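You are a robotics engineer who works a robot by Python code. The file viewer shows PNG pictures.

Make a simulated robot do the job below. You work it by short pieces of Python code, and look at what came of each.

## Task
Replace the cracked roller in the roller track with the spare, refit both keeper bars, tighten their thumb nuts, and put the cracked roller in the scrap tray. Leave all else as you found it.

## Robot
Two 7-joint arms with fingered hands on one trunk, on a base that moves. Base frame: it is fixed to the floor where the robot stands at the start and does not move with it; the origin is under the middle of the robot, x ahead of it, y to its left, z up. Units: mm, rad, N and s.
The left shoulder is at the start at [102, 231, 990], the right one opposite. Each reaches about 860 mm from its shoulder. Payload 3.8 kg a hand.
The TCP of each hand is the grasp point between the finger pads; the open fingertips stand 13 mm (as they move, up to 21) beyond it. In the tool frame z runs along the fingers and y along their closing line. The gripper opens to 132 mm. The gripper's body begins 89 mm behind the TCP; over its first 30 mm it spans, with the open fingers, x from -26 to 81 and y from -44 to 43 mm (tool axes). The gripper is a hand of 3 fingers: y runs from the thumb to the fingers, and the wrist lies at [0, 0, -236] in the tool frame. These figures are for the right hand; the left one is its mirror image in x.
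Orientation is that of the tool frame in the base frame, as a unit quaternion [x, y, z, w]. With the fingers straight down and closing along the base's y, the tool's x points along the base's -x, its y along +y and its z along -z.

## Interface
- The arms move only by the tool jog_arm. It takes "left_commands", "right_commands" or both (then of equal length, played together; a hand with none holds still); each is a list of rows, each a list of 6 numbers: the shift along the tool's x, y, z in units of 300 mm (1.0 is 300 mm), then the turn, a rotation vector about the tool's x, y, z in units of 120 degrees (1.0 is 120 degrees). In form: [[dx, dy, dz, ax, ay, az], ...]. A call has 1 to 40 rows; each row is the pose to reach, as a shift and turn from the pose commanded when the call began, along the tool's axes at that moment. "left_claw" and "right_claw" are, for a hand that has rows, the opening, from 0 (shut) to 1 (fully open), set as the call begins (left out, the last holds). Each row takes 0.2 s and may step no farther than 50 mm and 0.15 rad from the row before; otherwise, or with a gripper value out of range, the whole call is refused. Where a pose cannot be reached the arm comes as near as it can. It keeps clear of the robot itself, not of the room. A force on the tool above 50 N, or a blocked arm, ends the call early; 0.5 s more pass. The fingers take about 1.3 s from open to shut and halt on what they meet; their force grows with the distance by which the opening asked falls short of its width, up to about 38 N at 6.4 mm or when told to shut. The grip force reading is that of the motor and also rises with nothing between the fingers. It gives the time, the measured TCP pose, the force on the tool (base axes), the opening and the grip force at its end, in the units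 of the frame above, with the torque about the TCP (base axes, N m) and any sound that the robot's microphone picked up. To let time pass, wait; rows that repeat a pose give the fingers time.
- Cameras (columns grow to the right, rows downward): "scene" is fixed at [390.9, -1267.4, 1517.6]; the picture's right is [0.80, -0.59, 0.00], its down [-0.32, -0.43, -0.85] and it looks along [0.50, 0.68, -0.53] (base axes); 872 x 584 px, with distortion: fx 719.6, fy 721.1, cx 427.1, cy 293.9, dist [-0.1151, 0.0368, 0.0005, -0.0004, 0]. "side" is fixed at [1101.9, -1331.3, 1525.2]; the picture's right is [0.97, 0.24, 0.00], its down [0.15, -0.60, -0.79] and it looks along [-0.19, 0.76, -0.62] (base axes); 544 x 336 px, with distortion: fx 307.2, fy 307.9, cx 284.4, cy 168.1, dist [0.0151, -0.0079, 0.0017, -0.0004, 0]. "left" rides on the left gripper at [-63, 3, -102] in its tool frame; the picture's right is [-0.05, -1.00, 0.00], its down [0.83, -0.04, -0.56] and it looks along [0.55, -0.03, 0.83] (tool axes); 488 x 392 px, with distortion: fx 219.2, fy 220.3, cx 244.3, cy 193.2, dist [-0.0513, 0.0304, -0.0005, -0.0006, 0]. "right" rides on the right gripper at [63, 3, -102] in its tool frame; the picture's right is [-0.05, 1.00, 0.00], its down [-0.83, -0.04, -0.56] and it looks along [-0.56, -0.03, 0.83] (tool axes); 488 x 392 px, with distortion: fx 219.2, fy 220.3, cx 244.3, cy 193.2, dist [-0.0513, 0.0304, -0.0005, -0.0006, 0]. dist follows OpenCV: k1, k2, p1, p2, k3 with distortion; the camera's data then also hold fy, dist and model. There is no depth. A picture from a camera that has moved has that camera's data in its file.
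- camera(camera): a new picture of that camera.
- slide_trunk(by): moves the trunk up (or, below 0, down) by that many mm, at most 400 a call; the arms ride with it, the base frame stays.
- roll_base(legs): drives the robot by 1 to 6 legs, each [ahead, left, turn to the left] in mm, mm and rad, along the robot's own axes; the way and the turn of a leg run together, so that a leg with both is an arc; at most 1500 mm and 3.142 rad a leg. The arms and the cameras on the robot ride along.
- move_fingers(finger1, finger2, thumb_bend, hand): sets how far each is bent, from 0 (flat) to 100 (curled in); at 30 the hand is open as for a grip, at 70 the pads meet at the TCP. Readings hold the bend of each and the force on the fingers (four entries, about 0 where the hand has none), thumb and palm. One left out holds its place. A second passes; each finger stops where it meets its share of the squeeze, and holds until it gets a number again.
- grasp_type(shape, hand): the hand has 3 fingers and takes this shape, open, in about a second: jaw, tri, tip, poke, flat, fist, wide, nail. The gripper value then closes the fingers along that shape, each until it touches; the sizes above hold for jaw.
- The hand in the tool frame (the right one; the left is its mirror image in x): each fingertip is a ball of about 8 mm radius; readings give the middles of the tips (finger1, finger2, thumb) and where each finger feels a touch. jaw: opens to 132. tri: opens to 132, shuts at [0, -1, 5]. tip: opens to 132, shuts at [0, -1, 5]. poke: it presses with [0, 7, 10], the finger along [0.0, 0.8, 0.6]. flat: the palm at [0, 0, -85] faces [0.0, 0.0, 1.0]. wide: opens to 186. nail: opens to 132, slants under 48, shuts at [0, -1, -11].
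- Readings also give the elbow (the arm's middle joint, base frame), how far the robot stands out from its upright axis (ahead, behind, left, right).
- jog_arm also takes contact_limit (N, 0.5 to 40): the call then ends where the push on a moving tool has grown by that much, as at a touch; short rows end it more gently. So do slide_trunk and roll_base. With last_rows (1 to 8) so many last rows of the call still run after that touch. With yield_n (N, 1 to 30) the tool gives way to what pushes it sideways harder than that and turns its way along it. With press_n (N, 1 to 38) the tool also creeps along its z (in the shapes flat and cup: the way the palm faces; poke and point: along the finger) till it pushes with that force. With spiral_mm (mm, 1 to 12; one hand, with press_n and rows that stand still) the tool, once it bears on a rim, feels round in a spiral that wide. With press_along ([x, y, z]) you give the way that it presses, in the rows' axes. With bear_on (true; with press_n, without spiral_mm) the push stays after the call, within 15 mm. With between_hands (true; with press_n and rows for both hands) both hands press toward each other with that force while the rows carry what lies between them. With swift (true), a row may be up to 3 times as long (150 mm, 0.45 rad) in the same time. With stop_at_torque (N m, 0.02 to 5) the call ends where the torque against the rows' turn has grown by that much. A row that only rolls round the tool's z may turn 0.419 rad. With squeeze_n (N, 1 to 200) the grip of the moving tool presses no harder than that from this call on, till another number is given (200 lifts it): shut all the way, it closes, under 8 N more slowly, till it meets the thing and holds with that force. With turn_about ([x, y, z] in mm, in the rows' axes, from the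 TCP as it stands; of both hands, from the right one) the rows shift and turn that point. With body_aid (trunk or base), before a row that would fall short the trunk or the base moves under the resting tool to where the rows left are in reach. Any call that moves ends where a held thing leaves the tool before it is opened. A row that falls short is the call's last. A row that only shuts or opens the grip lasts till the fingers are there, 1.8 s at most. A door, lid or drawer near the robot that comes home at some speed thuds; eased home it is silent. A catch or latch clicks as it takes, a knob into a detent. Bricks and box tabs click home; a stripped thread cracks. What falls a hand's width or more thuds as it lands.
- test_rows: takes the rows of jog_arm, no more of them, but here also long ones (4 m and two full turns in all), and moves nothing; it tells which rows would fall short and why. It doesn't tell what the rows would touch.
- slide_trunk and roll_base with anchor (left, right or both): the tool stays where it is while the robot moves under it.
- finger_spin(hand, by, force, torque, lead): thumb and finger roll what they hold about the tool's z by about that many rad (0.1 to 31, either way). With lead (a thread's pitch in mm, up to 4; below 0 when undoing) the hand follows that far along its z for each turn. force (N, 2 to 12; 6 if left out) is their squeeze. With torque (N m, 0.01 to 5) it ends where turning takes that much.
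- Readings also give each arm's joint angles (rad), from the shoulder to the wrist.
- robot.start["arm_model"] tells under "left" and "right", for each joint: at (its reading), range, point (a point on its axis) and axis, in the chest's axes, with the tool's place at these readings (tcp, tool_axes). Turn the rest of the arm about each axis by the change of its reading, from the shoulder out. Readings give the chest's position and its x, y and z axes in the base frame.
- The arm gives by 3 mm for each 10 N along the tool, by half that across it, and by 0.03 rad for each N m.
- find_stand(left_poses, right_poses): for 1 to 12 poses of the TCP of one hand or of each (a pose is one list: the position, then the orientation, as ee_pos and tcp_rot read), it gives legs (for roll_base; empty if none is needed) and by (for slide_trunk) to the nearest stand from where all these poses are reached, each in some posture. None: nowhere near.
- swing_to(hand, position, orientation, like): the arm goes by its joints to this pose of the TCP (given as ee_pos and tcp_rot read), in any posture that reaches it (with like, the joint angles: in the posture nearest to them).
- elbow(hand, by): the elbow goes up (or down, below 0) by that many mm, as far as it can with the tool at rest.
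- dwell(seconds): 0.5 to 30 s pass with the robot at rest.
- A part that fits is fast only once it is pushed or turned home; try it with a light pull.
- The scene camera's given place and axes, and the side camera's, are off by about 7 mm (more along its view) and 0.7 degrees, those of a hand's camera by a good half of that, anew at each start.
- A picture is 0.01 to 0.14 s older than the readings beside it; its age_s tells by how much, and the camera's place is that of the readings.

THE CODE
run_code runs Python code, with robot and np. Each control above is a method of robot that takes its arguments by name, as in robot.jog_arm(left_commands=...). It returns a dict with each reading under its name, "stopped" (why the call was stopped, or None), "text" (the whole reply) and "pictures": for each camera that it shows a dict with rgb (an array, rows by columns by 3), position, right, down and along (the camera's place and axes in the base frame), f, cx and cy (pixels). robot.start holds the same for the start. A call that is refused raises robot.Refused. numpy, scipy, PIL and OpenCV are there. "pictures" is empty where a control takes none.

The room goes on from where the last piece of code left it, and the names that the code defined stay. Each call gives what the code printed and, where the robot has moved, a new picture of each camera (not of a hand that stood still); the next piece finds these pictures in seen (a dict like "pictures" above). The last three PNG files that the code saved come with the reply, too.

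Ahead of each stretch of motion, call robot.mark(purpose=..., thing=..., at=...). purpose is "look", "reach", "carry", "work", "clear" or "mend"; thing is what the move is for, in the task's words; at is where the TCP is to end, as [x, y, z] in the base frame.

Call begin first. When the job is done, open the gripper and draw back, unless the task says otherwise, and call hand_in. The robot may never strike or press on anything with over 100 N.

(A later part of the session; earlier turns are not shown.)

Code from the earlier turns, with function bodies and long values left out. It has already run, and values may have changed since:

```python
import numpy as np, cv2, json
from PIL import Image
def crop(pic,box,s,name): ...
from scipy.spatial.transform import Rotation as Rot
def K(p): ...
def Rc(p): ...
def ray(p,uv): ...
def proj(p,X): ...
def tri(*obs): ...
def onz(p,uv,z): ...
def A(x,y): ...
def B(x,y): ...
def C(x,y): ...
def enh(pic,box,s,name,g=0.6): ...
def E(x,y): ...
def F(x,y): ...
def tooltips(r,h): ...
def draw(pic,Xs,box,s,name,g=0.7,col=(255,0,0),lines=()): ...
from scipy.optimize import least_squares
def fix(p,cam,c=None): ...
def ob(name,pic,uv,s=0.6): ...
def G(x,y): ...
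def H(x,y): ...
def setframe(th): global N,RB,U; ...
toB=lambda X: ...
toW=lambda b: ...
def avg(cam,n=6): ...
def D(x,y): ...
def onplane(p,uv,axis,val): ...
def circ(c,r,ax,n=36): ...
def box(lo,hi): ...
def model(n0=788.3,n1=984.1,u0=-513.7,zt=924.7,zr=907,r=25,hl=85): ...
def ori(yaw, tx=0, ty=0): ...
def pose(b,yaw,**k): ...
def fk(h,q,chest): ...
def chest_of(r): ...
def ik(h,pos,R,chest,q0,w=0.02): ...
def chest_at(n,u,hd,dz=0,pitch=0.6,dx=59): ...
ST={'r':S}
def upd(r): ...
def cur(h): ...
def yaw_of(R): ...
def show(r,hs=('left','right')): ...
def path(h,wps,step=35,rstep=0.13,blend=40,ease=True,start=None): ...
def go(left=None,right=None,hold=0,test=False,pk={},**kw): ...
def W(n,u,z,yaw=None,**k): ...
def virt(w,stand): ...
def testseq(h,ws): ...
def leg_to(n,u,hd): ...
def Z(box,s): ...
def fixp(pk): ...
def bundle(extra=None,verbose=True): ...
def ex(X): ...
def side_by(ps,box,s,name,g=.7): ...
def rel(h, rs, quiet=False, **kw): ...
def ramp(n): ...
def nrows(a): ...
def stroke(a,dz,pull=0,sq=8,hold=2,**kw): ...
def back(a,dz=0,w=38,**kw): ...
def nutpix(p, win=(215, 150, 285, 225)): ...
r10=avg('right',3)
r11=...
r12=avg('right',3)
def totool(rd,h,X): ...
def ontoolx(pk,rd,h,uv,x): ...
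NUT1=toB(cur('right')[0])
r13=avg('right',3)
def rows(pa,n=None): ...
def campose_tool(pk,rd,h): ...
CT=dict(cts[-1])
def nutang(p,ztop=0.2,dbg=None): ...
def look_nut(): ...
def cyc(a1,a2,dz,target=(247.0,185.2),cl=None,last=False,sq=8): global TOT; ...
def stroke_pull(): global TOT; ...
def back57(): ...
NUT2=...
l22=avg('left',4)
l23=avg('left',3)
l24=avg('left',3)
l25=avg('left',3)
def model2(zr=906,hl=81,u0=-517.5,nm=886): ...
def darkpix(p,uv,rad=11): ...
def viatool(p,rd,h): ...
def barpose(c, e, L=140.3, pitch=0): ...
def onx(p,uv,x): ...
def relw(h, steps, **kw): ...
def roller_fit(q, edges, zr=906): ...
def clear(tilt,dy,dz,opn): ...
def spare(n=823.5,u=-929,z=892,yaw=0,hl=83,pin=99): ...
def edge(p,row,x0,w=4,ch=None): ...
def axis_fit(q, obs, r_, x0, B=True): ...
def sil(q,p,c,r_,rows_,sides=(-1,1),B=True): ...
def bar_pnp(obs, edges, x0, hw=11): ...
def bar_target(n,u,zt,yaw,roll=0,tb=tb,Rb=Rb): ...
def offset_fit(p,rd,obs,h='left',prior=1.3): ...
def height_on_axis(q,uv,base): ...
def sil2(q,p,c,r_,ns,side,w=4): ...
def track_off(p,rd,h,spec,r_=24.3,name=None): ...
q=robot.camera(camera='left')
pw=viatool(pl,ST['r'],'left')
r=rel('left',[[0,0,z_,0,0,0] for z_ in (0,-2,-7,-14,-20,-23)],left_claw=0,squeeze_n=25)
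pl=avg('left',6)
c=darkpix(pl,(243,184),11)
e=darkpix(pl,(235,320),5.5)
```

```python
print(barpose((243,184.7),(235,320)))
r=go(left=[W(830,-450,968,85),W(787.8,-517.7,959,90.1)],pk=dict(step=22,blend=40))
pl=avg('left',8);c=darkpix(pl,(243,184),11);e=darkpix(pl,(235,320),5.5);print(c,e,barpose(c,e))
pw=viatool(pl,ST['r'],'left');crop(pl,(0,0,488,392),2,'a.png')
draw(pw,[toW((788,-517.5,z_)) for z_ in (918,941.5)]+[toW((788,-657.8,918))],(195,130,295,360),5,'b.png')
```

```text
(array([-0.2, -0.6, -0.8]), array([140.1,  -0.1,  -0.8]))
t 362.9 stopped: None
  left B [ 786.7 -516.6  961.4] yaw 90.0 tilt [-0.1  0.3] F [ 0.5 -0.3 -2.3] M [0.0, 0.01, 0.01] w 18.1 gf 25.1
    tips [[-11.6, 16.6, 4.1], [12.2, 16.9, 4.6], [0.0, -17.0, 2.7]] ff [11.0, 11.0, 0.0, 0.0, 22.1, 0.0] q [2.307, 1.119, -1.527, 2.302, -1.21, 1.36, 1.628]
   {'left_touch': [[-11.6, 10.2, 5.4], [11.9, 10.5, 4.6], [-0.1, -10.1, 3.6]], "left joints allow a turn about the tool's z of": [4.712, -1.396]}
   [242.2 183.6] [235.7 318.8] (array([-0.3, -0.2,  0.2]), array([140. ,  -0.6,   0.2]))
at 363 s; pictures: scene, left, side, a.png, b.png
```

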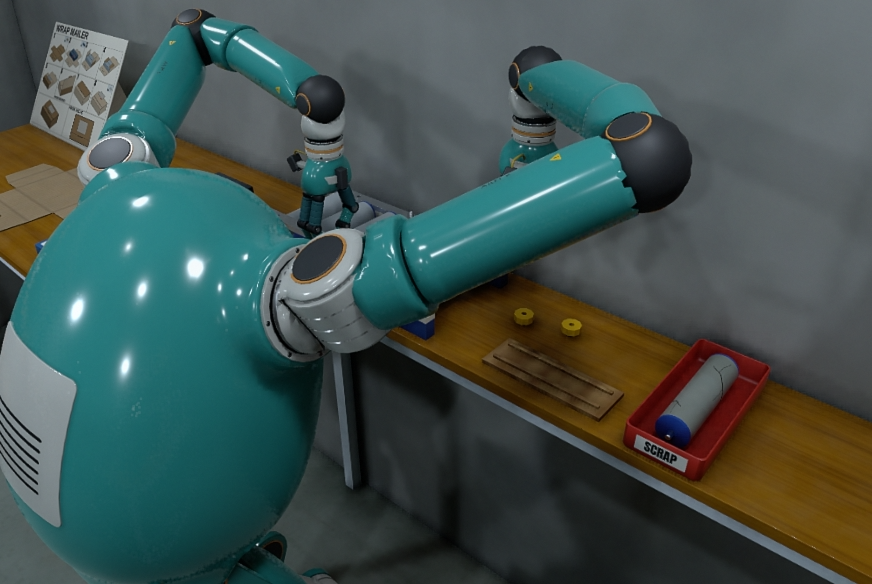

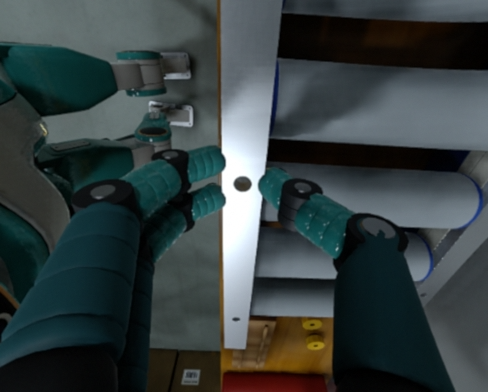

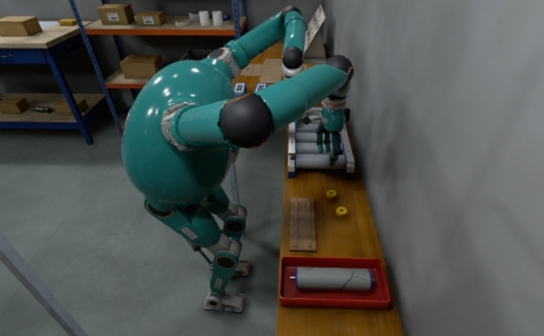

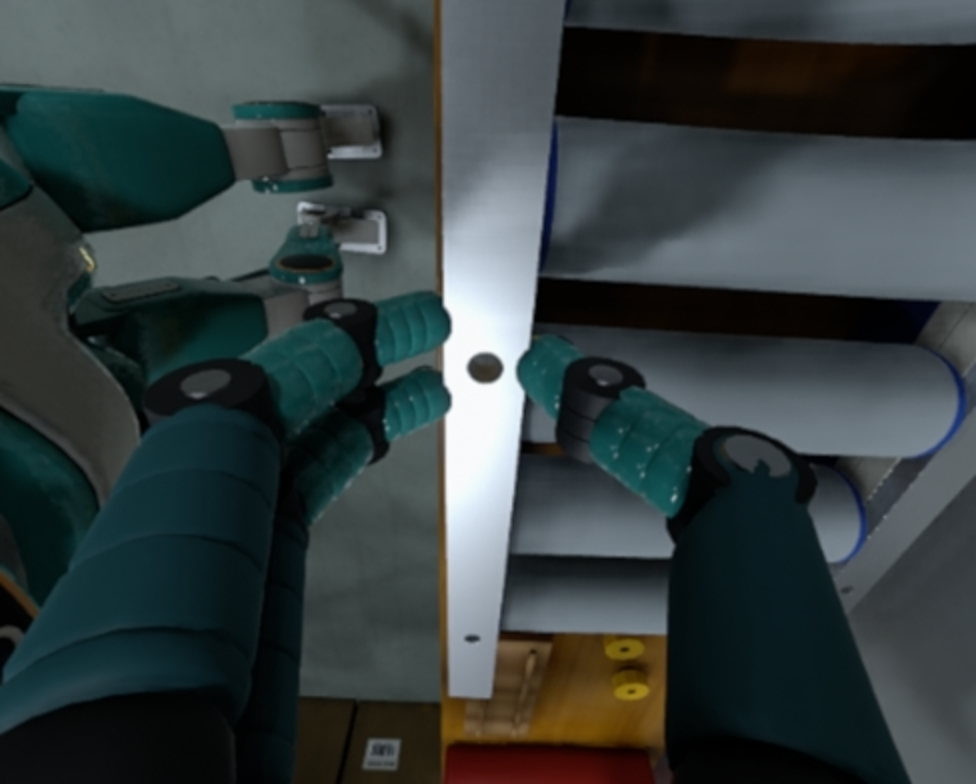

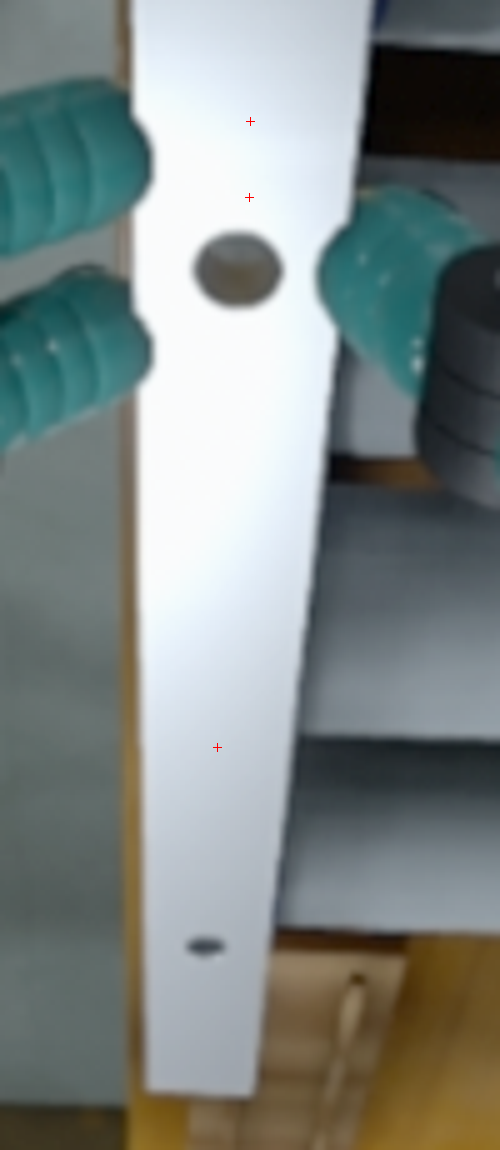

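```python
hover=pl;hover_r=ST['r']
for k,v in list(globals().items()):
    if isinstance(v,dict) and 'rgb' in v and v['rgb'].shape[0]==392:
        print(k,toB(np.array(v['position'])),np.round(toB(np.array(v['along'])*100)/100,2))
```

```text
r0 [ 366.2 -447.2 1156.5] [ 0.5 -0.1 -0.8]
r0f [ 364.  -447.  1158.4] [ 0.5 -0.1 -0.8]
l0 [ 569.8  -44.9 1227. ] [-0.6  0.1 -0.8]
r1 [ 367.4 -448.7 1285.1] [ 0.5 -0.1 -0.8]
l1 [ 570.9  -45.  1355.8] [-0.6  0.1 -0.8]
r2 [ 285.9   15.9 1149. ] [ 0.6  0.1 -0.8]
l2 [ 435.1  362.  1163.7] [-0.1 -0.5 -0.8]
r3 [ 436.7 -465.6 1151.5] [ 0.5  0.1 -0.8]
l3 [ 516.1  -98.1 1163.6] [ 0.  -0.6 -0.8]
r4 [ 721.9 -536.6 1149.7] [ 0.5  0.2 -0.8]
l4 [ 796.  -169.1 1162. ] [ 0.  -0.6 -0.8]
r5 [ 730.6 -531.1 1070.2] [ 0.5  0.2 -0.8]
t [  65.1  -12.6 -105.1] [-0.6  0.1  0.8]
r6 [ 726.6 -536.1 1048.3] [ 0.5  0.1 -0.8]
r7 [ 848.9 -498.8 1047.8] [-0.5 -0.2 -0.8]
l7 [ 795.6 -169.1 1162.2] [ 0.  -0.6 -0.8]
r8 [ 726.7 -502.1 1049.8] [ 0.5 -0.1 -0.8]
l8 [ 796.2 -169.  1164.8] [ 0.  -0.6 -0.8]
r9 [ 727.1 -502.1 1051.7] [ 0.5 -0.1 -0.8]
r10 [ 726.4 -500.6 1058. ] [ 0.5 -0.1 -0.8]
r11 [ 977.2 -821.9  995.1] [-0.6  0.  -0.8]
r12 [ 977.4 -821.8  979.4] [-0.6  0.  -0.8]
r13 [ 976.3 -822.8 1012.4] [-0.6  0.  -0.8]
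r14 [ 905.1 -500.4 1071. ] [ 0.5 -0.2 -0.8]
l14 [ 796.2 -169.1 1164.9] [ 0.  -0.6 -0.8]
CT [  65.3  -12.4 -107.1] [-0.6  0.1  0.8]
l [ 796.2 -169.1 1164.9] [ 0.  -0.6 -0.8]
r15 [ 924.1 -497.7 1045.5] [ 0.5 -0.2 -0.8]
r16 [ 928.1 -548.9 1045.5] [ 0.5  0.3 -0.8]
r17 [ 926.7 -494.7 1046. ] [ 0.5 -0.2 -0.8]
r18 [ 930.5 -549.8 1047.3] [ 0.5  0.3 -0.8]
r19 [ 926.7 -495.5 1045.5] [ 0.5 -0.2 -0.8]
l20 [ 785.5 -454.  1093.7] [ 0.  -0.6 -0.8]
r21 [ 886.1 -931.3 1010.5] [ 0.5  0.3 -0.8]
l22 [ 784.8 -452.8 1047.6] [ 0.  -0.6 -0.8]
r22 [ 821.6 -842.7 1133.7] [ 0.6  0.1 -0.8]
l23 [ 785.  -452.8 1030.3] [ 0.  -0.6 -0.8]
l24 [ 785.3 -452.7 1030.1] [ 0.  -0.6 -0.8]
l25 [ 784.2 -453.5 1063.1] [ 0.  -0.6 -0.8]
l26 [ 871.9 -317.5 1048.1] [-0.1 -0.6 -0.8]
l27 [ 872.7 -316.  1043.7] [-0.1 -0.6 -0.8]
l28 [ 872.7 -316.  1043.6] [-0.1 -0.6 -0.8]
l29 [ 871.8 -316.  1073.2] [-0.1 -0.6 -0.8]
l30 [ 946.  -579.1 1060. ] [ 0.1  0.6 -0.8]
r30 [ 822.2 -842.3 1132.7] [ 0.6  0.1 -0.8]
CL [ -58.4   14.1 -100.4] [ 0.5 -0.1  0.8]
l31 [ 967.1 -579.5 1030. ] [ 0.1  0.6 -0.8]
l32 [ 961.  -579.8 1030.6] [ 0.1  0.6 -0.8]
l33 [ 948.6 -580.2 1026.7] [ 0.2  0.6 -0.8]
l34 [ 940.8 -578.9 1033.7] [ 0.2  0.6 -0.8]
l35 [ 941.5 -578.7 1060.2] [ 0.2  0.6 -0.8]
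l36 [ 893.8 -434.7 1069.9] [ 0.3  0.6 -0.8]
r36 [ 823.2 -619.1 1093.6] [ 0.6 -0.  -0.8]
r37 [ 821.7 -630.2 1041.4] [ 0.6  0.1 -0.8]
r38 [ 823.3 -633.  1016.5] [ 0.6  0.1 -0.8]
r39 [ 823.2 -632.6 1014.4] [ 0.6  0.1 -0.8]
r40 [ 822.9 -632.4 1042.1] [ 0.6  0.1 -0.8]
r41 [  824.6 -1125.9  1046.2] [ 0.6 -0.  -0.8]
r42 [  825.9 -1125.2  1046.1] [ 0.6 -0.  -0.8]
r43 [ 818.5 -994.9 1045.1] [ 0.   0.6 -0.8]
r44 [ 822.1 -995.8 1004.6] [ 0.   0.6 -0.8]
r45 [ 821.3 -996.8 1039.5] [ 0.   0.6 -0.8]
r46 [ 825.2 -632.  1058.6] [ 0.6  0.1 -0.8]
l46 [ 893.7 -434.5 1070.3] [ 0.3  0.6 -0.8]
q36 [ 819.6 -621.7 1098.8] [ 0.6 -0.  -0.8]
r47 [ 820.2 -630.6 1044.2] [ 0.6  0.1 -0.8]
r48 [ 815.7 -631.8 1016.4] [ 0.6  0.1 -0.8]
r49 [ 817.4 -635.  1099.4] [ 0.6  0.1 -0.8]
l49 [ 893.5 -434.5 1070.3] [ 0.3  0.6 -0.8]
l50 [ 931.5 -577.2 1041.3] [ 0.3  0.6 -0.8]
r50 [ 831.  -842.1 1134.4] [ 0.5  0.1 -0.8]
l51 [ 929.4 -577.3 1037. ] [ 0.3  0.6 -0.8]
r51 [ 830.8 -841.6 1134.3] [ 0.5  0.1 -0.8]
l52 [ 925.8 -580.2 1017.3] [ 0.3  0.6 -0.8]
r52 [ 830.8 -841.7 1134.5] [ 0.5  0.1 -0.8]
l53 [ 922.3 -581.6 1011.7] [ 0.3  0.6 -0.8]
pl [ 783.4 -452.7 1063.9] [ 0.  -0.6 -0.8]
pl2 [ 922.4 -581.7 1011.7] [ 0.3  0.6 -0.8]
pw [ 785.8 -457.1 1062.1] [ 0.  -0.5 -0.8]
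hover [ 783.4 -452.7 1063.9] [ 0.  -0.6 -0.8]
at 363 s; pictures: none, as the robot has not moved
```

```python
side_by([l25,hover],(160,0,488,392),2,'a.png')
for nm,p_ in (('l23',l23),('l24',l24),('l25',l25),('hover',hover)):
    c=darkpix(p_,(243,184),11);e=darkpix(p_,(235,320),5.5);print(nm,c,e,barpose(c,e),toB(np.array(p_['position'])),np.round(toB(np.array(p_['right'])*1000),1),np.round(toB(np.array(p_['along'])*1000),1))
g1=cv2.cvtColor(l25['rgb'],cv2.COLOR_RGB2GRAY);g2=cv2.cvtColor(hover['rgb'],cv2.COLOR_RGB2GRAY)
im=np.dstack([g1,g2,g2]);im=(255*(im/255.)**.6).astype(np.uint8);Image.fromarray(im).resize((1464,1176),Image.BICUBIC).save('b.png')
```

```text
l23 [243.9 183.6] [235.6 319.3] (array([-0.7, -1.1, -0.5]), array([139.6,  -0.6,  -0.5])) [ 785.  -452.8 1030.3] [998.9  48.2  -3.3] [  24.1 -555.4 -831.3]
l24 [243.1 184.2] [234.9 320.2] (array([-0.8, -0.6, -1.3]), array([139.5,  -0. ,  -1.3])) [ 785.3 -452.7 1030.1] [998.9  48.1  -3.3] [  24.  -555.3 -831.3]
l25 [242.3 184.7] [235.  319.9] (array([-0.2, -0.3, -0.7]), array([140.1,  -0.1,  -0.7])) [ 784.2 -453.5 1063.1] [998.9  47.6  -2.8] [  24.2 -555.2 -831.4]
hover [242.2 183.6] [235.7 318.8] (array([-0.3, -0.2,  0.2]), array([140. ,  -0.6,   0.2])) [ 783.4 -452.7 1063.9] [998.6  54.5  -0.6] [  29.6 -549.5 -834.9]
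at 363 s; pictures: a.png, b.png
```

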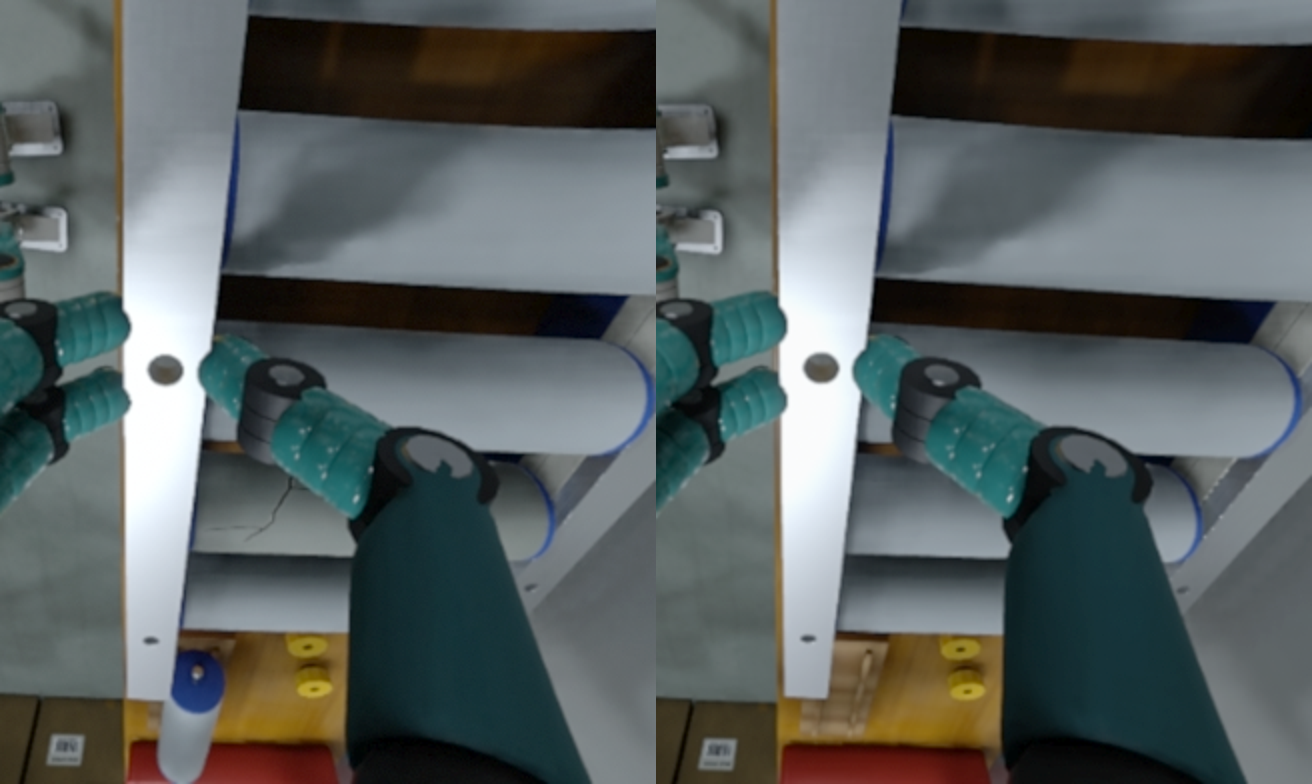

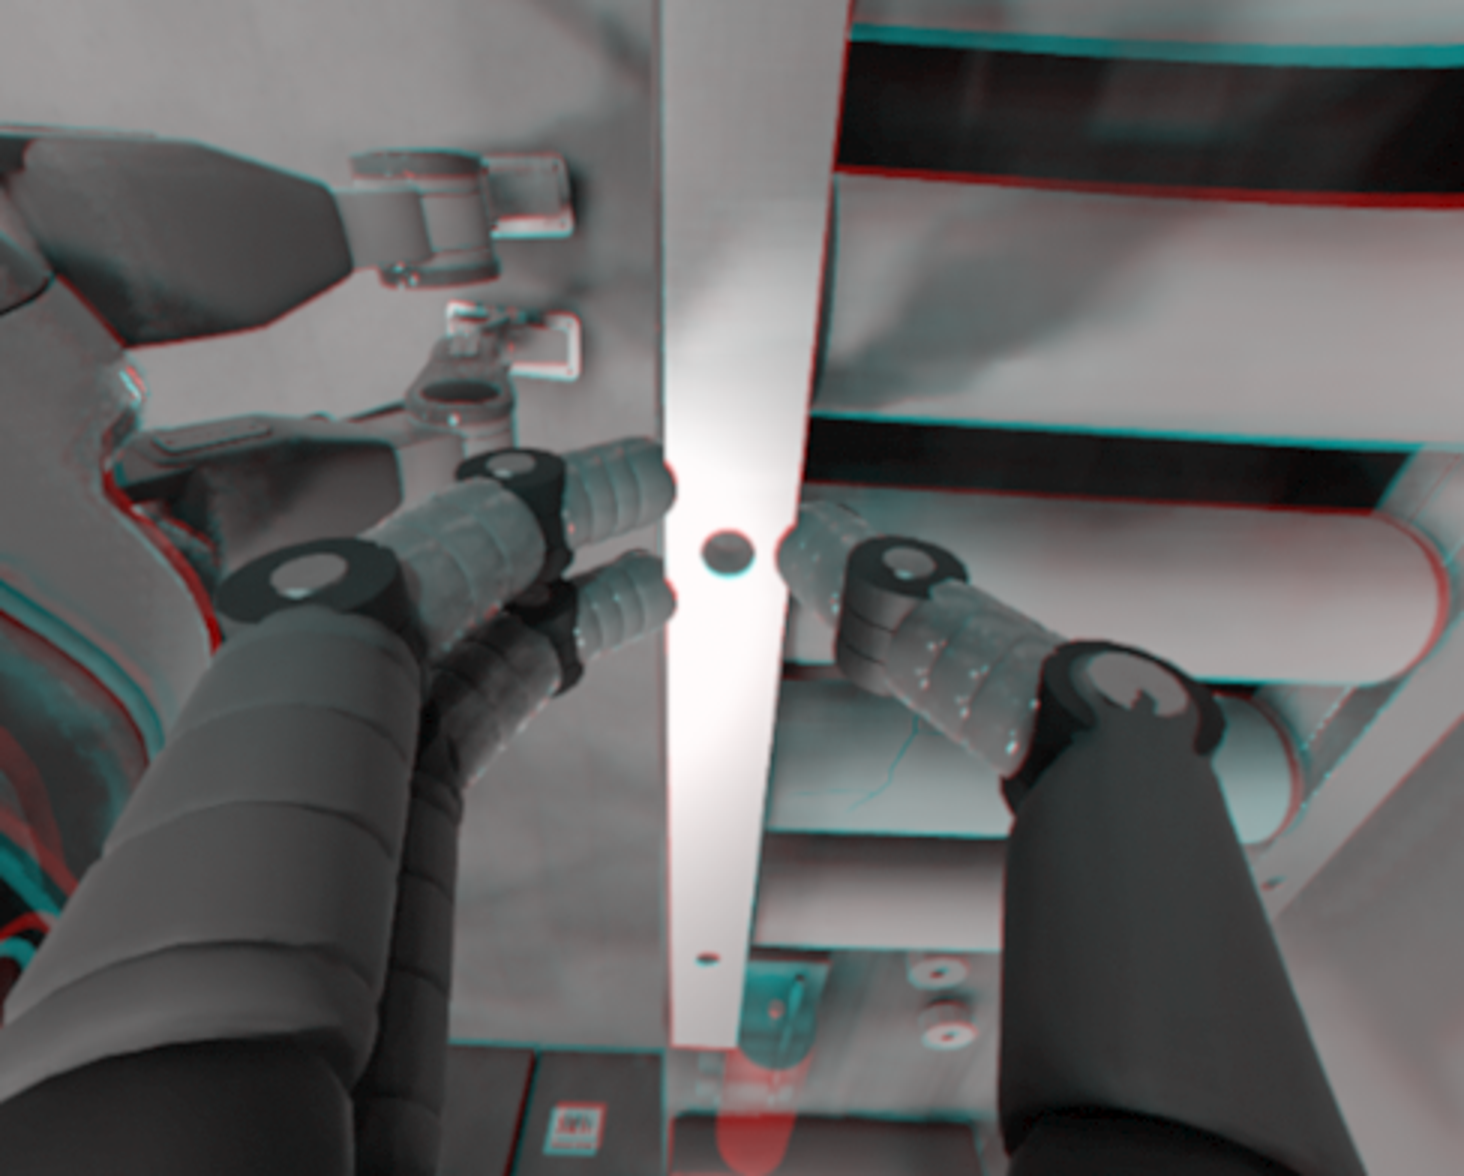

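```python
def Rcam(p):
    R=np.c_[p['right'],p['down'],p['along']];U_,_,Vt=np.linalg.svd(R);return U_@Vt
Rt=Rot.from_quat(hover_r['left_tcp_rot']).as_matrix();pt=np.array(hover_r['left_ee_pos'])
Rtc=Rt.T@Rcam(hover);ptc=Rt.T@(np.array(hover['position'])-pt)
def rd_of(p):
    R=Rcam(p)@Rtc.T;return {'left_tcp_rot':Rot.from_matrix(R).as_quat(),'left_ee_pos':np.array(p['position'])-R@ptc}
for nm,p_ in (('l22',l22),('l23',l23),('l24',l24),('l25',l25),('hover',hover)):
    d=rd_of(p_);print(nm,toB(d['left_ee_pos']),yaw_of(Rot.from_quat(d['left_tcp_rot'])))
    if nm!='l22':
        c=darkpix(p_,(243,184),11);e=darkpix(p_,(235,320),5.5);a,b=barpose(c,e);R=Rot.from_quat(d['left_tcp_rot']);print('    holes',toB(d['left_ee_pos']+R.apply(a)),toB(d['left_ee_pos']+R.apply(b)))
from scipy.ndimage import map_coordinates,gaussian_filter
def regis(pa,pb,patches,show_=True):
    # patches: (u0,v0,u1,v1,kind); pa is the reference, returns pose of pb in the world of pa
    qa=viatool(pa,rd_of(pa),'left');db=rd_of(pb);A=gaussian_filter(pa['rgb'].astype(float),(.7,.7,0));Bm=gaussian_filter(pb['rgb'].astype(float),(.7,.7,0))
    D=[]
    for u0,v0,u1,v1,zz in patches:
        uu,vv=np.meshgrid(np.arange(u0,u1),np.arange(v0,v1));cs=[(u0,v0),(u1,v0),(u0,v1),(u1,v1)]
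        X=np.array([onz(qa,(a,b),zz) for a,b in zip(uu.ravel(),vv.ravel())]);va=A[vv.ravel(),uu.ravel()]
        D.append((X,(va-va.mean(0))/va.std()))
    def mk(x):return {'left_tcp_rot':(Rot.from_rotvec(toW(x[3:])/1000)*Rot.from_quat(db['left_tcp_rot'])).as_quat(),'left_ee_pos':db['left_ee_pos']+toW(x[:3])}
    def f(x):
        qb=viatool(pb,mk(x),'left');out=[x[:3]/1.5,x[3:]/3]
        for X,va in D:
            uv=proj(qb,X);vb=np.stack([map_coordinates(Bm[...,k],[uv[:,1],uv[:,0]],order=1) for k in range(3)],1);vb=(vb-vb.mean(0))/vb.std()
            out.append(((vb-va)*(40/np.sqrt(va.size))).ravel())
        return np.concatenate(out)
    s=least_squares(f,np.zeros(6),diff_step=None,x_scale=1,jac='3-point');return s.x,mk(s.x),s.cost
fixed=[(160,50,196,82,10),(168,100,198,128,10),(178,364,204,388,150),(298,318,328,352,872),(415,287,432,302,926),(425,150,475,168,895),(330,22,440,48,860),(214,15,221,140,860),(420,228,452,250,915)]
rol=[(300,50,440,72,906),(280,134,400,170,906),(262,272,330,286,920),(262,311,292,321,920),(465,172,486,225,910),(274,60,282,135,925)]
for nm,pp in (('fixed',fixed),('all',fixed+rol)):
    x,d,cst=regis(l25,hover,pp);R=Rot.from_quat(d['left_tcp_rot']);a,b=barpose((242.2,183.6),(235.7,318.8))
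    print(nm,np.round(x,2),cst,'holes',toB(d['left_ee_pos']+R.apply(a)),toB(d['left_ee_pos']+R.apply(b)),yaw_of(R))
```

```text
l22 [ 787.6 -517.2  945.4] (np.float64(89.65926930187679), array([-0.2,  0.1]))
l23 [ 787.7 -517.4  928.2] (np.float64(89.58957092039645), array([-0.3, -0. ]))
    holes [ 788.8 -516.6  928.7] [ 787.2 -656.9  928.8]
l24 [ 787.9 -517.3  928. ] (np.float64(89.58275058788577), array([-0.3, -0. ]))
    holes [ 788.5 -516.5  929.3] [ 786.9 -656.8  929.4]
l25 [ 786.8 -518.1  961. ] (np.float64(89.55443802671819), array([-0.2, -0. ]))
    holes [ 787.1 -517.9  961.7] [ 785.8 -658.2  961.8]
hover [ 786.7 -516.6  961.4] (np.float64(89.9519751400031), array([-0.1,  0.3]))
    holes [ 786.8 -516.3  961.2] [ 787.2 -656.6  960.4]
fixed [ 0.6 -1.3  0.1  0.2  0.2 -3.3] 289.2839781288832 holes [ 787.4 -517.7  961.2] [ 787.4 -657.9  960.4] (np.float64(89.76325141404992), array([-0.1,  0.4]))
all [ 0.6 -0.3  0.3 -0.3  0.  -3.6] 487.2972577623635 holes [ 787.4 -516.6  961.5] [ 787.3 -656.9  960.7] (np.float64(89.74259251081703), array([-0.1,  0.3]))
at 363 s; pictures: none, as the robot has not moved
```

```python
st=[[-.3,-.7,-dz,0,0,-.4] for dz in (3,7,10,13,18,23,26,28.5,30.5,32,33.5,35)]
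r=relw('left',st,contact_limit=3)
pl=avg('left',8);c=darkpix(pl,(243,184),11);e=darkpix(pl,(235,320),5.5);print(c,e)
side_by([l24,pl],(160,60,330,392),3,'a.png')
```

```text
t 365.8 stopped: stopped in row 12 (left hand): the force on the tool changed by as much as was asked; the commanded pose now lies on the row's line, as far along as the tool got
  left B [ 787.3 -517.5  928.1] yaw 90.0 tilt [-0.1  0.3] F [-0.2  0.8 -2.3] M [0.01, -0.02, -0.03] w 17.8 gf 24.8
    tips [[-11.6, 16.6, 4.1], [12.2, 16.9, 4.6], [0.5, -16.4, 3.9]] ff [11.1, 11.5, 0.1, 0.1, 22.8, 0.0] q [2.241, 1.089, -1.564, 2.325, -1.309, 1.312, 1.667]
   {'left_touch': [[-12.1, 11.4, 4.8], [11.8, 11.5, 4.9], [0.7, -10.9, 4.2]], "left joints allow a turn about the tool's z of": [4.712, -1.396], 'stopped in row 12 (left hand)': "the force on the tool changed by as much as was asked; the commanded pose now lies on the row's line, as far along as the tool got"}
   [243.8 181.9] [234.9 319.5]
at 366 s; pictures: scene, left, side, a.png
```

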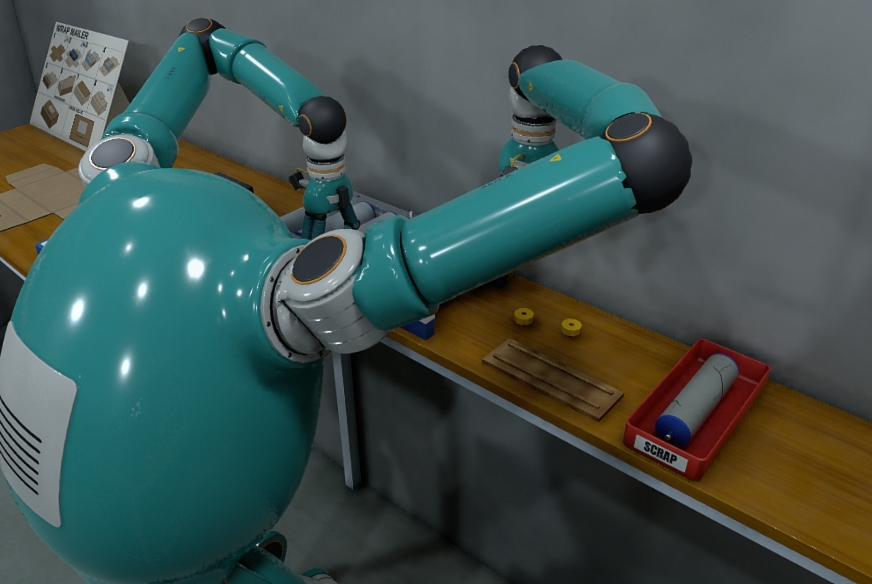

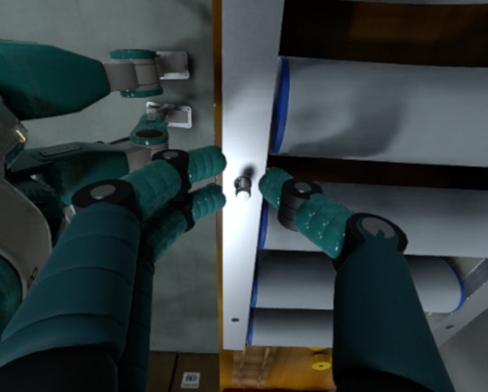

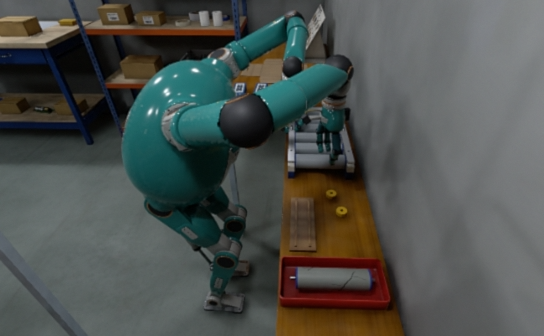

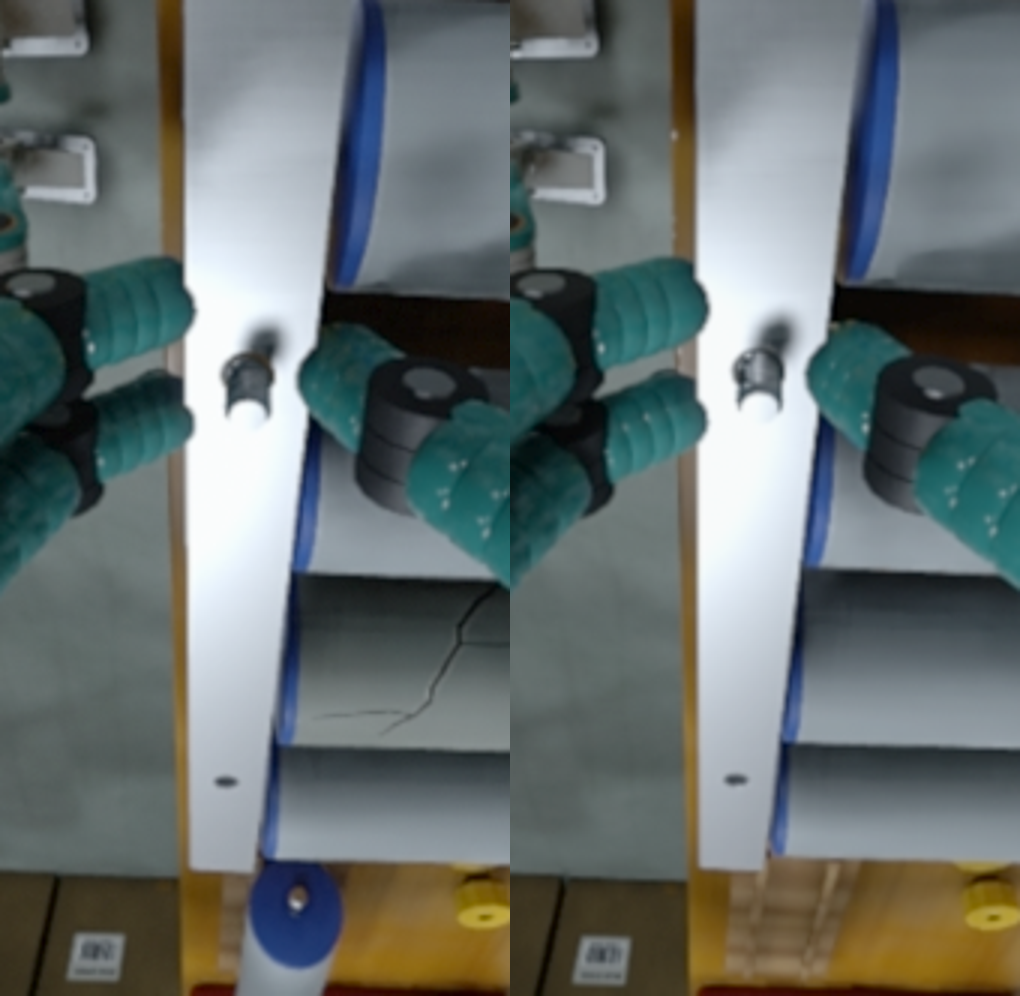

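```python
seatedL=pl;seatedL_r=ST['r']
robot.mark(purpose='clear',thing='near keeper bar',at=toW((788,-517.5,965)).tolist())
r=rel('left',[[0,0,0,0,0,0]]*2+[[0,0,-z_,0,0,0] for z_ in (3,12,26,37)],left_claw=36/132)
pl=avg('left',8);pw=viatool(pl,ST['r'],'left')
side_by([pl],(160,60,488,392),3,'a.png')
e=darkpix(pl,(237,288),4.5);print(e,toB(onz(pw,e,927)))
```

```text
t 368.3 stopped: None
  left B [ 787.6 -518.3  963.9] yaw 89.5 tilt [0.  0.2] F [-1.8 -0.5  0. ] M [-0.02, 0.02, 0.02] w 35.7 gf 0.0
    tips [[-11.5, 26.2, 4.2], [12.1, 26.6, 4.9], [-0.6, -27.1, 3.6]] ff [0.0, 0.0, 0.0, 0.0, 0.1, 0.0] q [2.297, 1.115, -1.503, 2.299, -1.206, 1.374, 1.623]
   {"left joints allow a turn about the tool's z of": [4.712, -1.396]}
   [238.1 283.3] [ 788.3 -658.5  927. ]
at 368 s; pictures: scene, left, side, a.png
```

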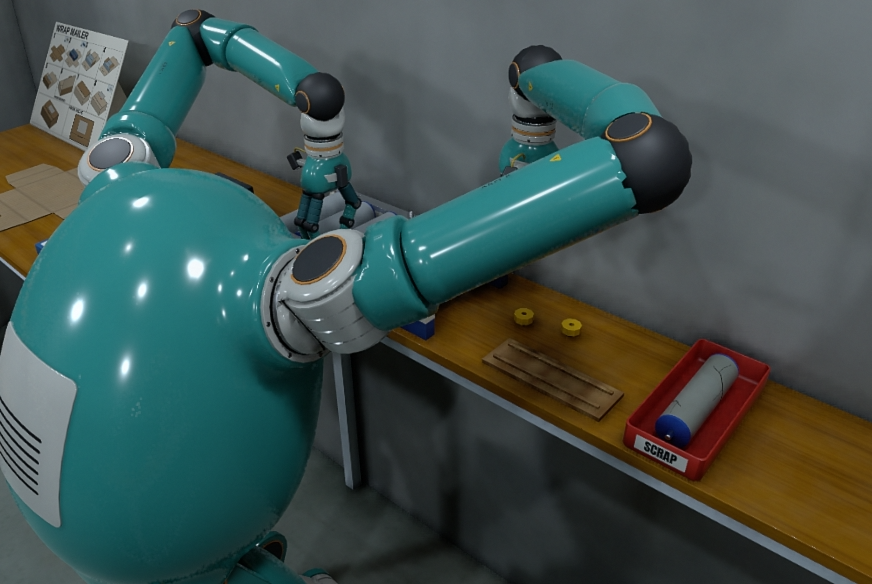

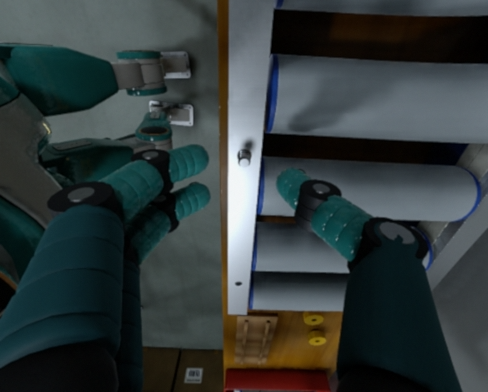

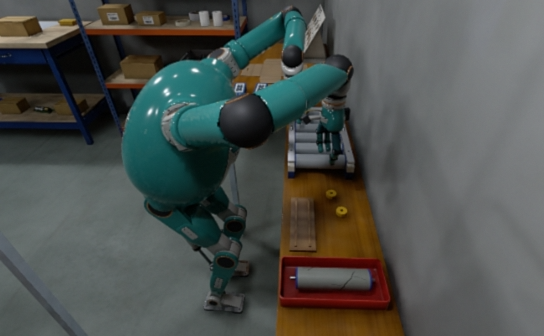

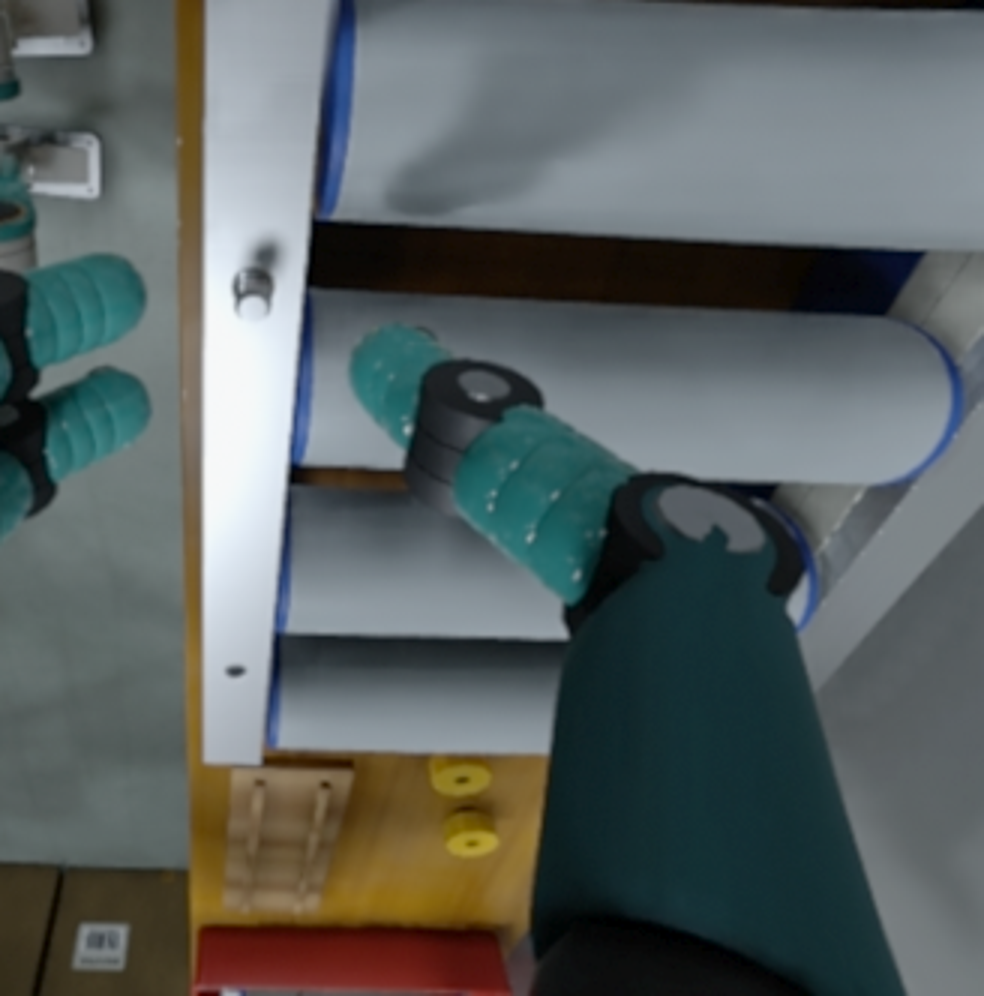

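```python
pr=avg('right',8);crop(pr,(0,0,488,392),2,'a.png')
print(NUT1,NUT2)
pw=viatool(pr,ST['r'],'right')
for nb in ((913.3,-820.1,878),(937.6,-894.5,878)):
    uv=proj(pw,toW(nb))[0];u2=darkpix(pr,uv,5);print(uv,u2,toB(onz(pw,u2,878)))
side_by([r10,r11,r12,r13],(170,110,330,260),2.4,'b.png')
```

```text
[ 913.3 -820.1  878. ] [ 937.6 -894.5  878.3]
[247.5 136. ] [247.7 136.8] [ 914.2 -819.7  878. ]
[185.1 143. ] [185.3 143. ] [ 937.5 -894.3  878. ]
at 368 s; pictures: a.png, b.png
```

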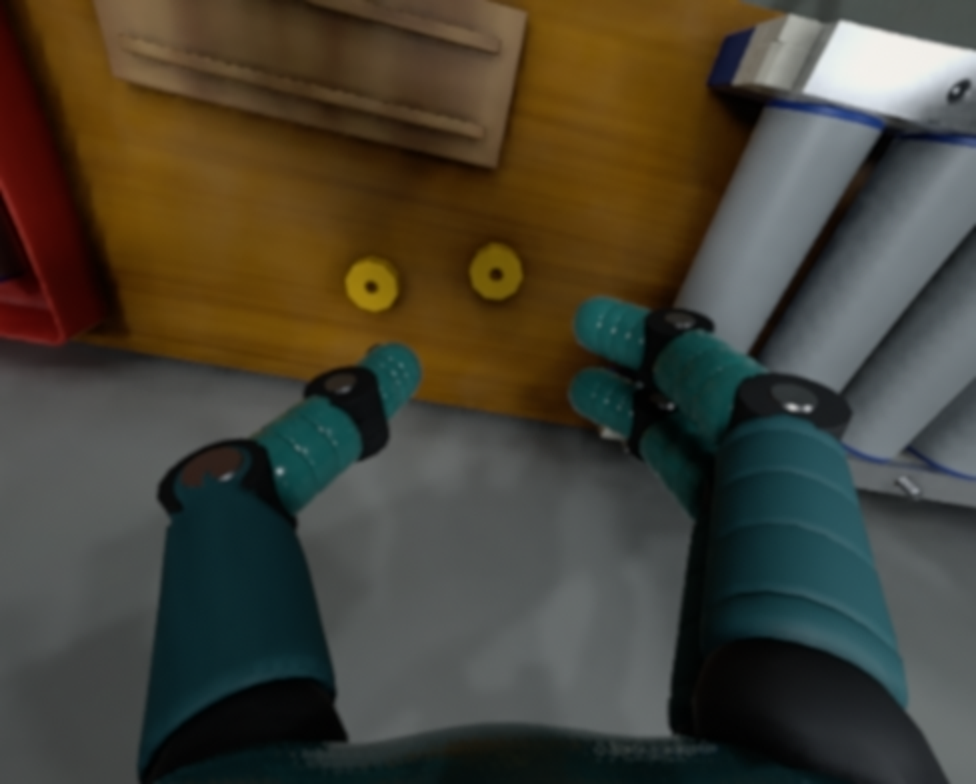

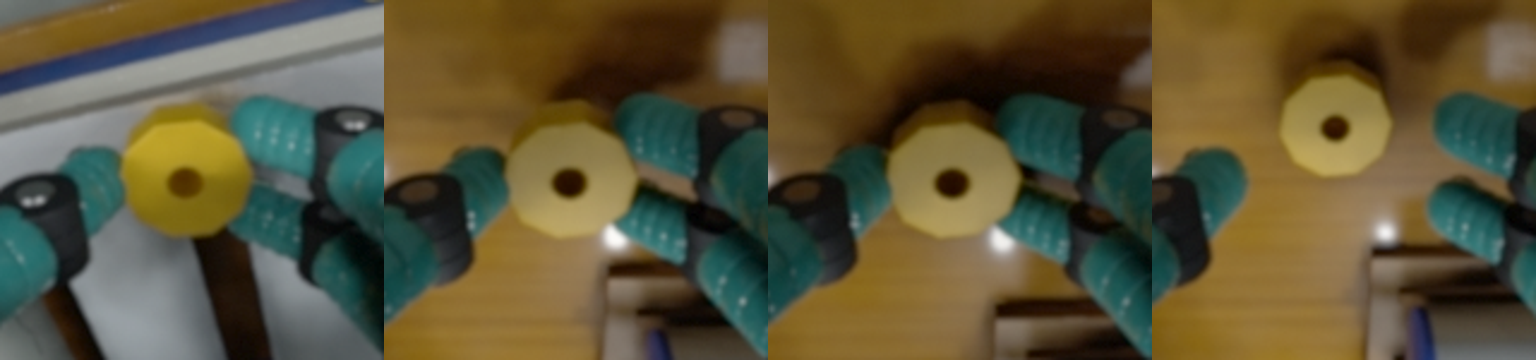

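```python
robot.mark(purpose='reach',thing='thumb nut',at=toW((913.8,-819.9,878)).tolist())
wl=[W(789,-480,1010,90),W(793,-250,1050,90)];wr=[W(903,-823,975,97),W(913.8,-819.9,912,180)]
r=go(left=wl,right=wr,test=True,pk=dict(rstep=.14))
if 'every row is in reach' in r['text']:
    r=go(left=wl,right=wr,pk=dict(rstep=.14))
    pr=avg('right',6);pw=viatool(pr,ST['r'],'right');uv=proj(pw,toW((913.8,-819.9,878)))[0];u2=darkpix(pr,uv,8);print(uv,u2,toB(onz(pw,u2,878)))
    side_by([r13,pr],(170,110,330,260),3.5,'a.png');print(darkpix(r13,uv,8))
```

```text
23 every row is in reach
left fingertips at the last pose, as now bent (base frame): [[799.0, -68.0, 1046.0], [804.0, -92.0, 1046.0], [853.0, -68.0, 1047.0]]
right fingertips at the last pose, as now bent (base frame): [[1087.0, -632.0, 906.0], [1063.0, -637.0, 906.0], [1062.0, -575.0, 907.0]]
t 373.3 stopped: None
  left B [ 791.1 -249.8 1050.3] yaw 90.1 tilt [ 0.2 -0. ] F [ 0.1 -0.2  0.4] M [0.01, 0.01, 0.01] w 35.7 gf 0.1
    tips [[-11.5, 26.2, 4.2], [12.1, 26.6, 4.9], [-0.6, -27.1, 3.6]] ff [0.0, 0.1, 0.1, 0.0, 0.0, 0.1] q [2.335, 1.962, -1.468, 2.176, -1.1, 1.787, 0.761]
  right B [ 912.7 -819.   911.1] yaw -179.9 tilt [-0.3  0. ] F [ 0.1 -0.4 -0.1] M [-0.01, 0.01, -0.03] w 43.8 gf 0.0
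    tips [[12.5, 30.5, 4.8], [-12.0, 30.2, 5.4], [0.0, -31.3, 3.7]] ff [0.0, 0.0, 0.0, 0.1, 0.0, 0.0] q [2.037, 1.3, -1.527, 1.963, -1.361, 1.408, -0.497]
   {"left joints allow a turn about the tool's z of": [3.665, -2.094], "right joints allow a turn about the tool's z of": [3.491, -2.443]}
   [248.2 159.5] [246.9 157.7] [ 915.2 -819.   878. ]
[245.9 162.8]
at 373 s; pictures: scene, right, left, side, a.png
```

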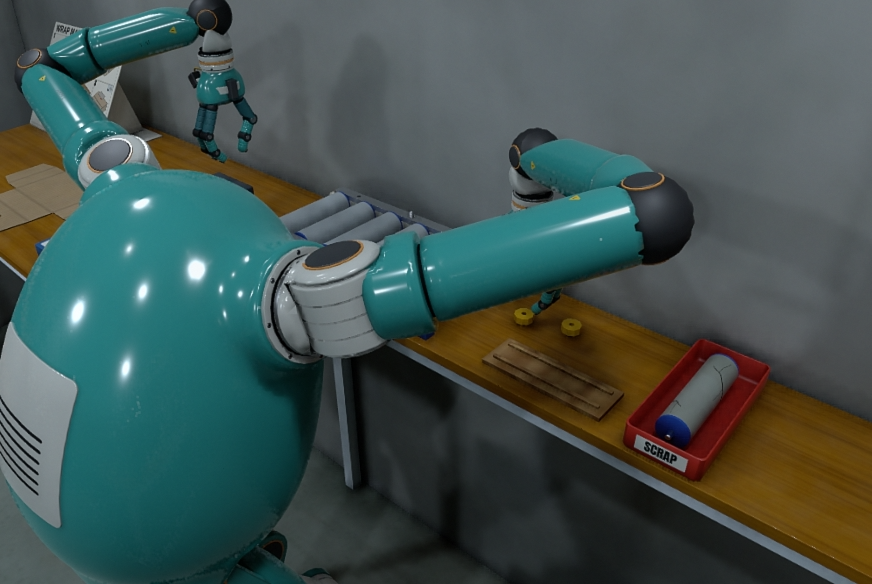

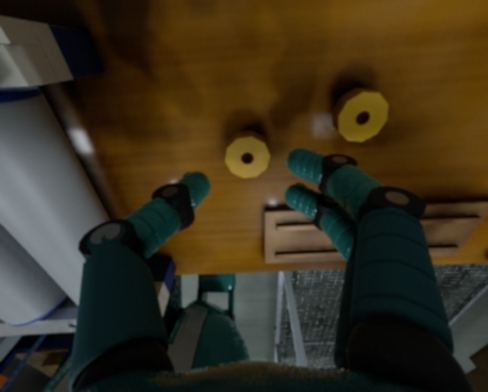

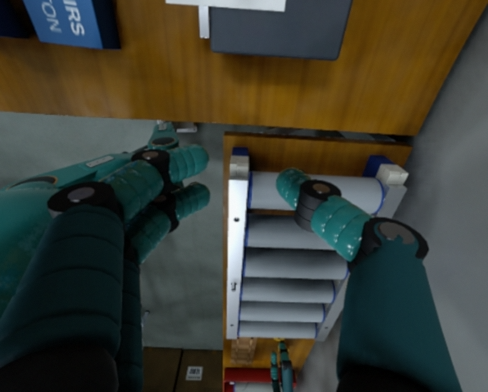

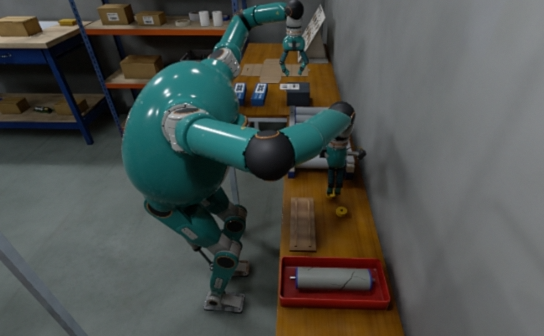

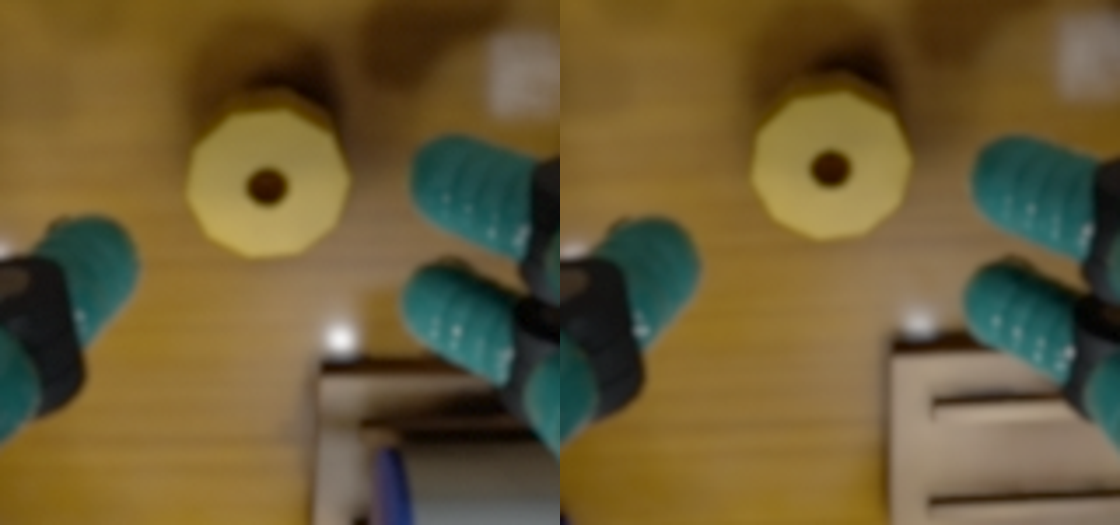

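```python
tgt=onz(CT,(247,186),.2);print('target',tgt,'r13',onz(CT,darkpix(r13,(246,162),8),33),'r12',nutpix(r12))
nt=onz(CT,u2,33.1);print('now',nt,nutang(pr,33.1) if False else '')
d=nt-tgt
rs=[[d[0]*min(1,2*s),d[1]*min(1,2*s),d[2]*s,0,0,0] for s in (.1,.3,.55,.78,.93,1)]
r=rel('right',rs)
uv,an=look_nut();print(uv,an,onz(CT,uv,.2));pr=avg('right',4);side_by([r12,pr],(170,110,330,260),3.5,'a.png');print(nutang(r12))
```

```text
target [ 0.1 -0.3  0.2] r13 [-1.1 -0.8 33. ] r12 [246.3 186. ]
now [ 2.7  0.1 33.1] 
t 374.7 stopped: None
  right B [ 915.7 -821.   878.3] yaw -180.0 tilt [-0.3  0. ] F [-1.  -0.3 -0.6] M [-0.04, 0.02, -0.03] w 43.8 gf 0.1
    tips [[12.5, 30.5, 4.8], [-12.0, 30.2, 5.4], [0.0, -31.3, 3.7]] ff [0.0, 0.0, 0.1, 0.1, 0.0, 0.0] q [1.974, 1.278, -1.548, 1.96, -1.424, 1.354, -0.489]
   {"right joints allow a turn about the tool's z of": [3.491, -2.443]}
   [246.5 187.7] (2.9, 0.33, 15.35) [-1.1 -0.7  0.2]
(2.7, 0.35, 16.27)
at 375 s; pictures: scene, right, side, a.png
```

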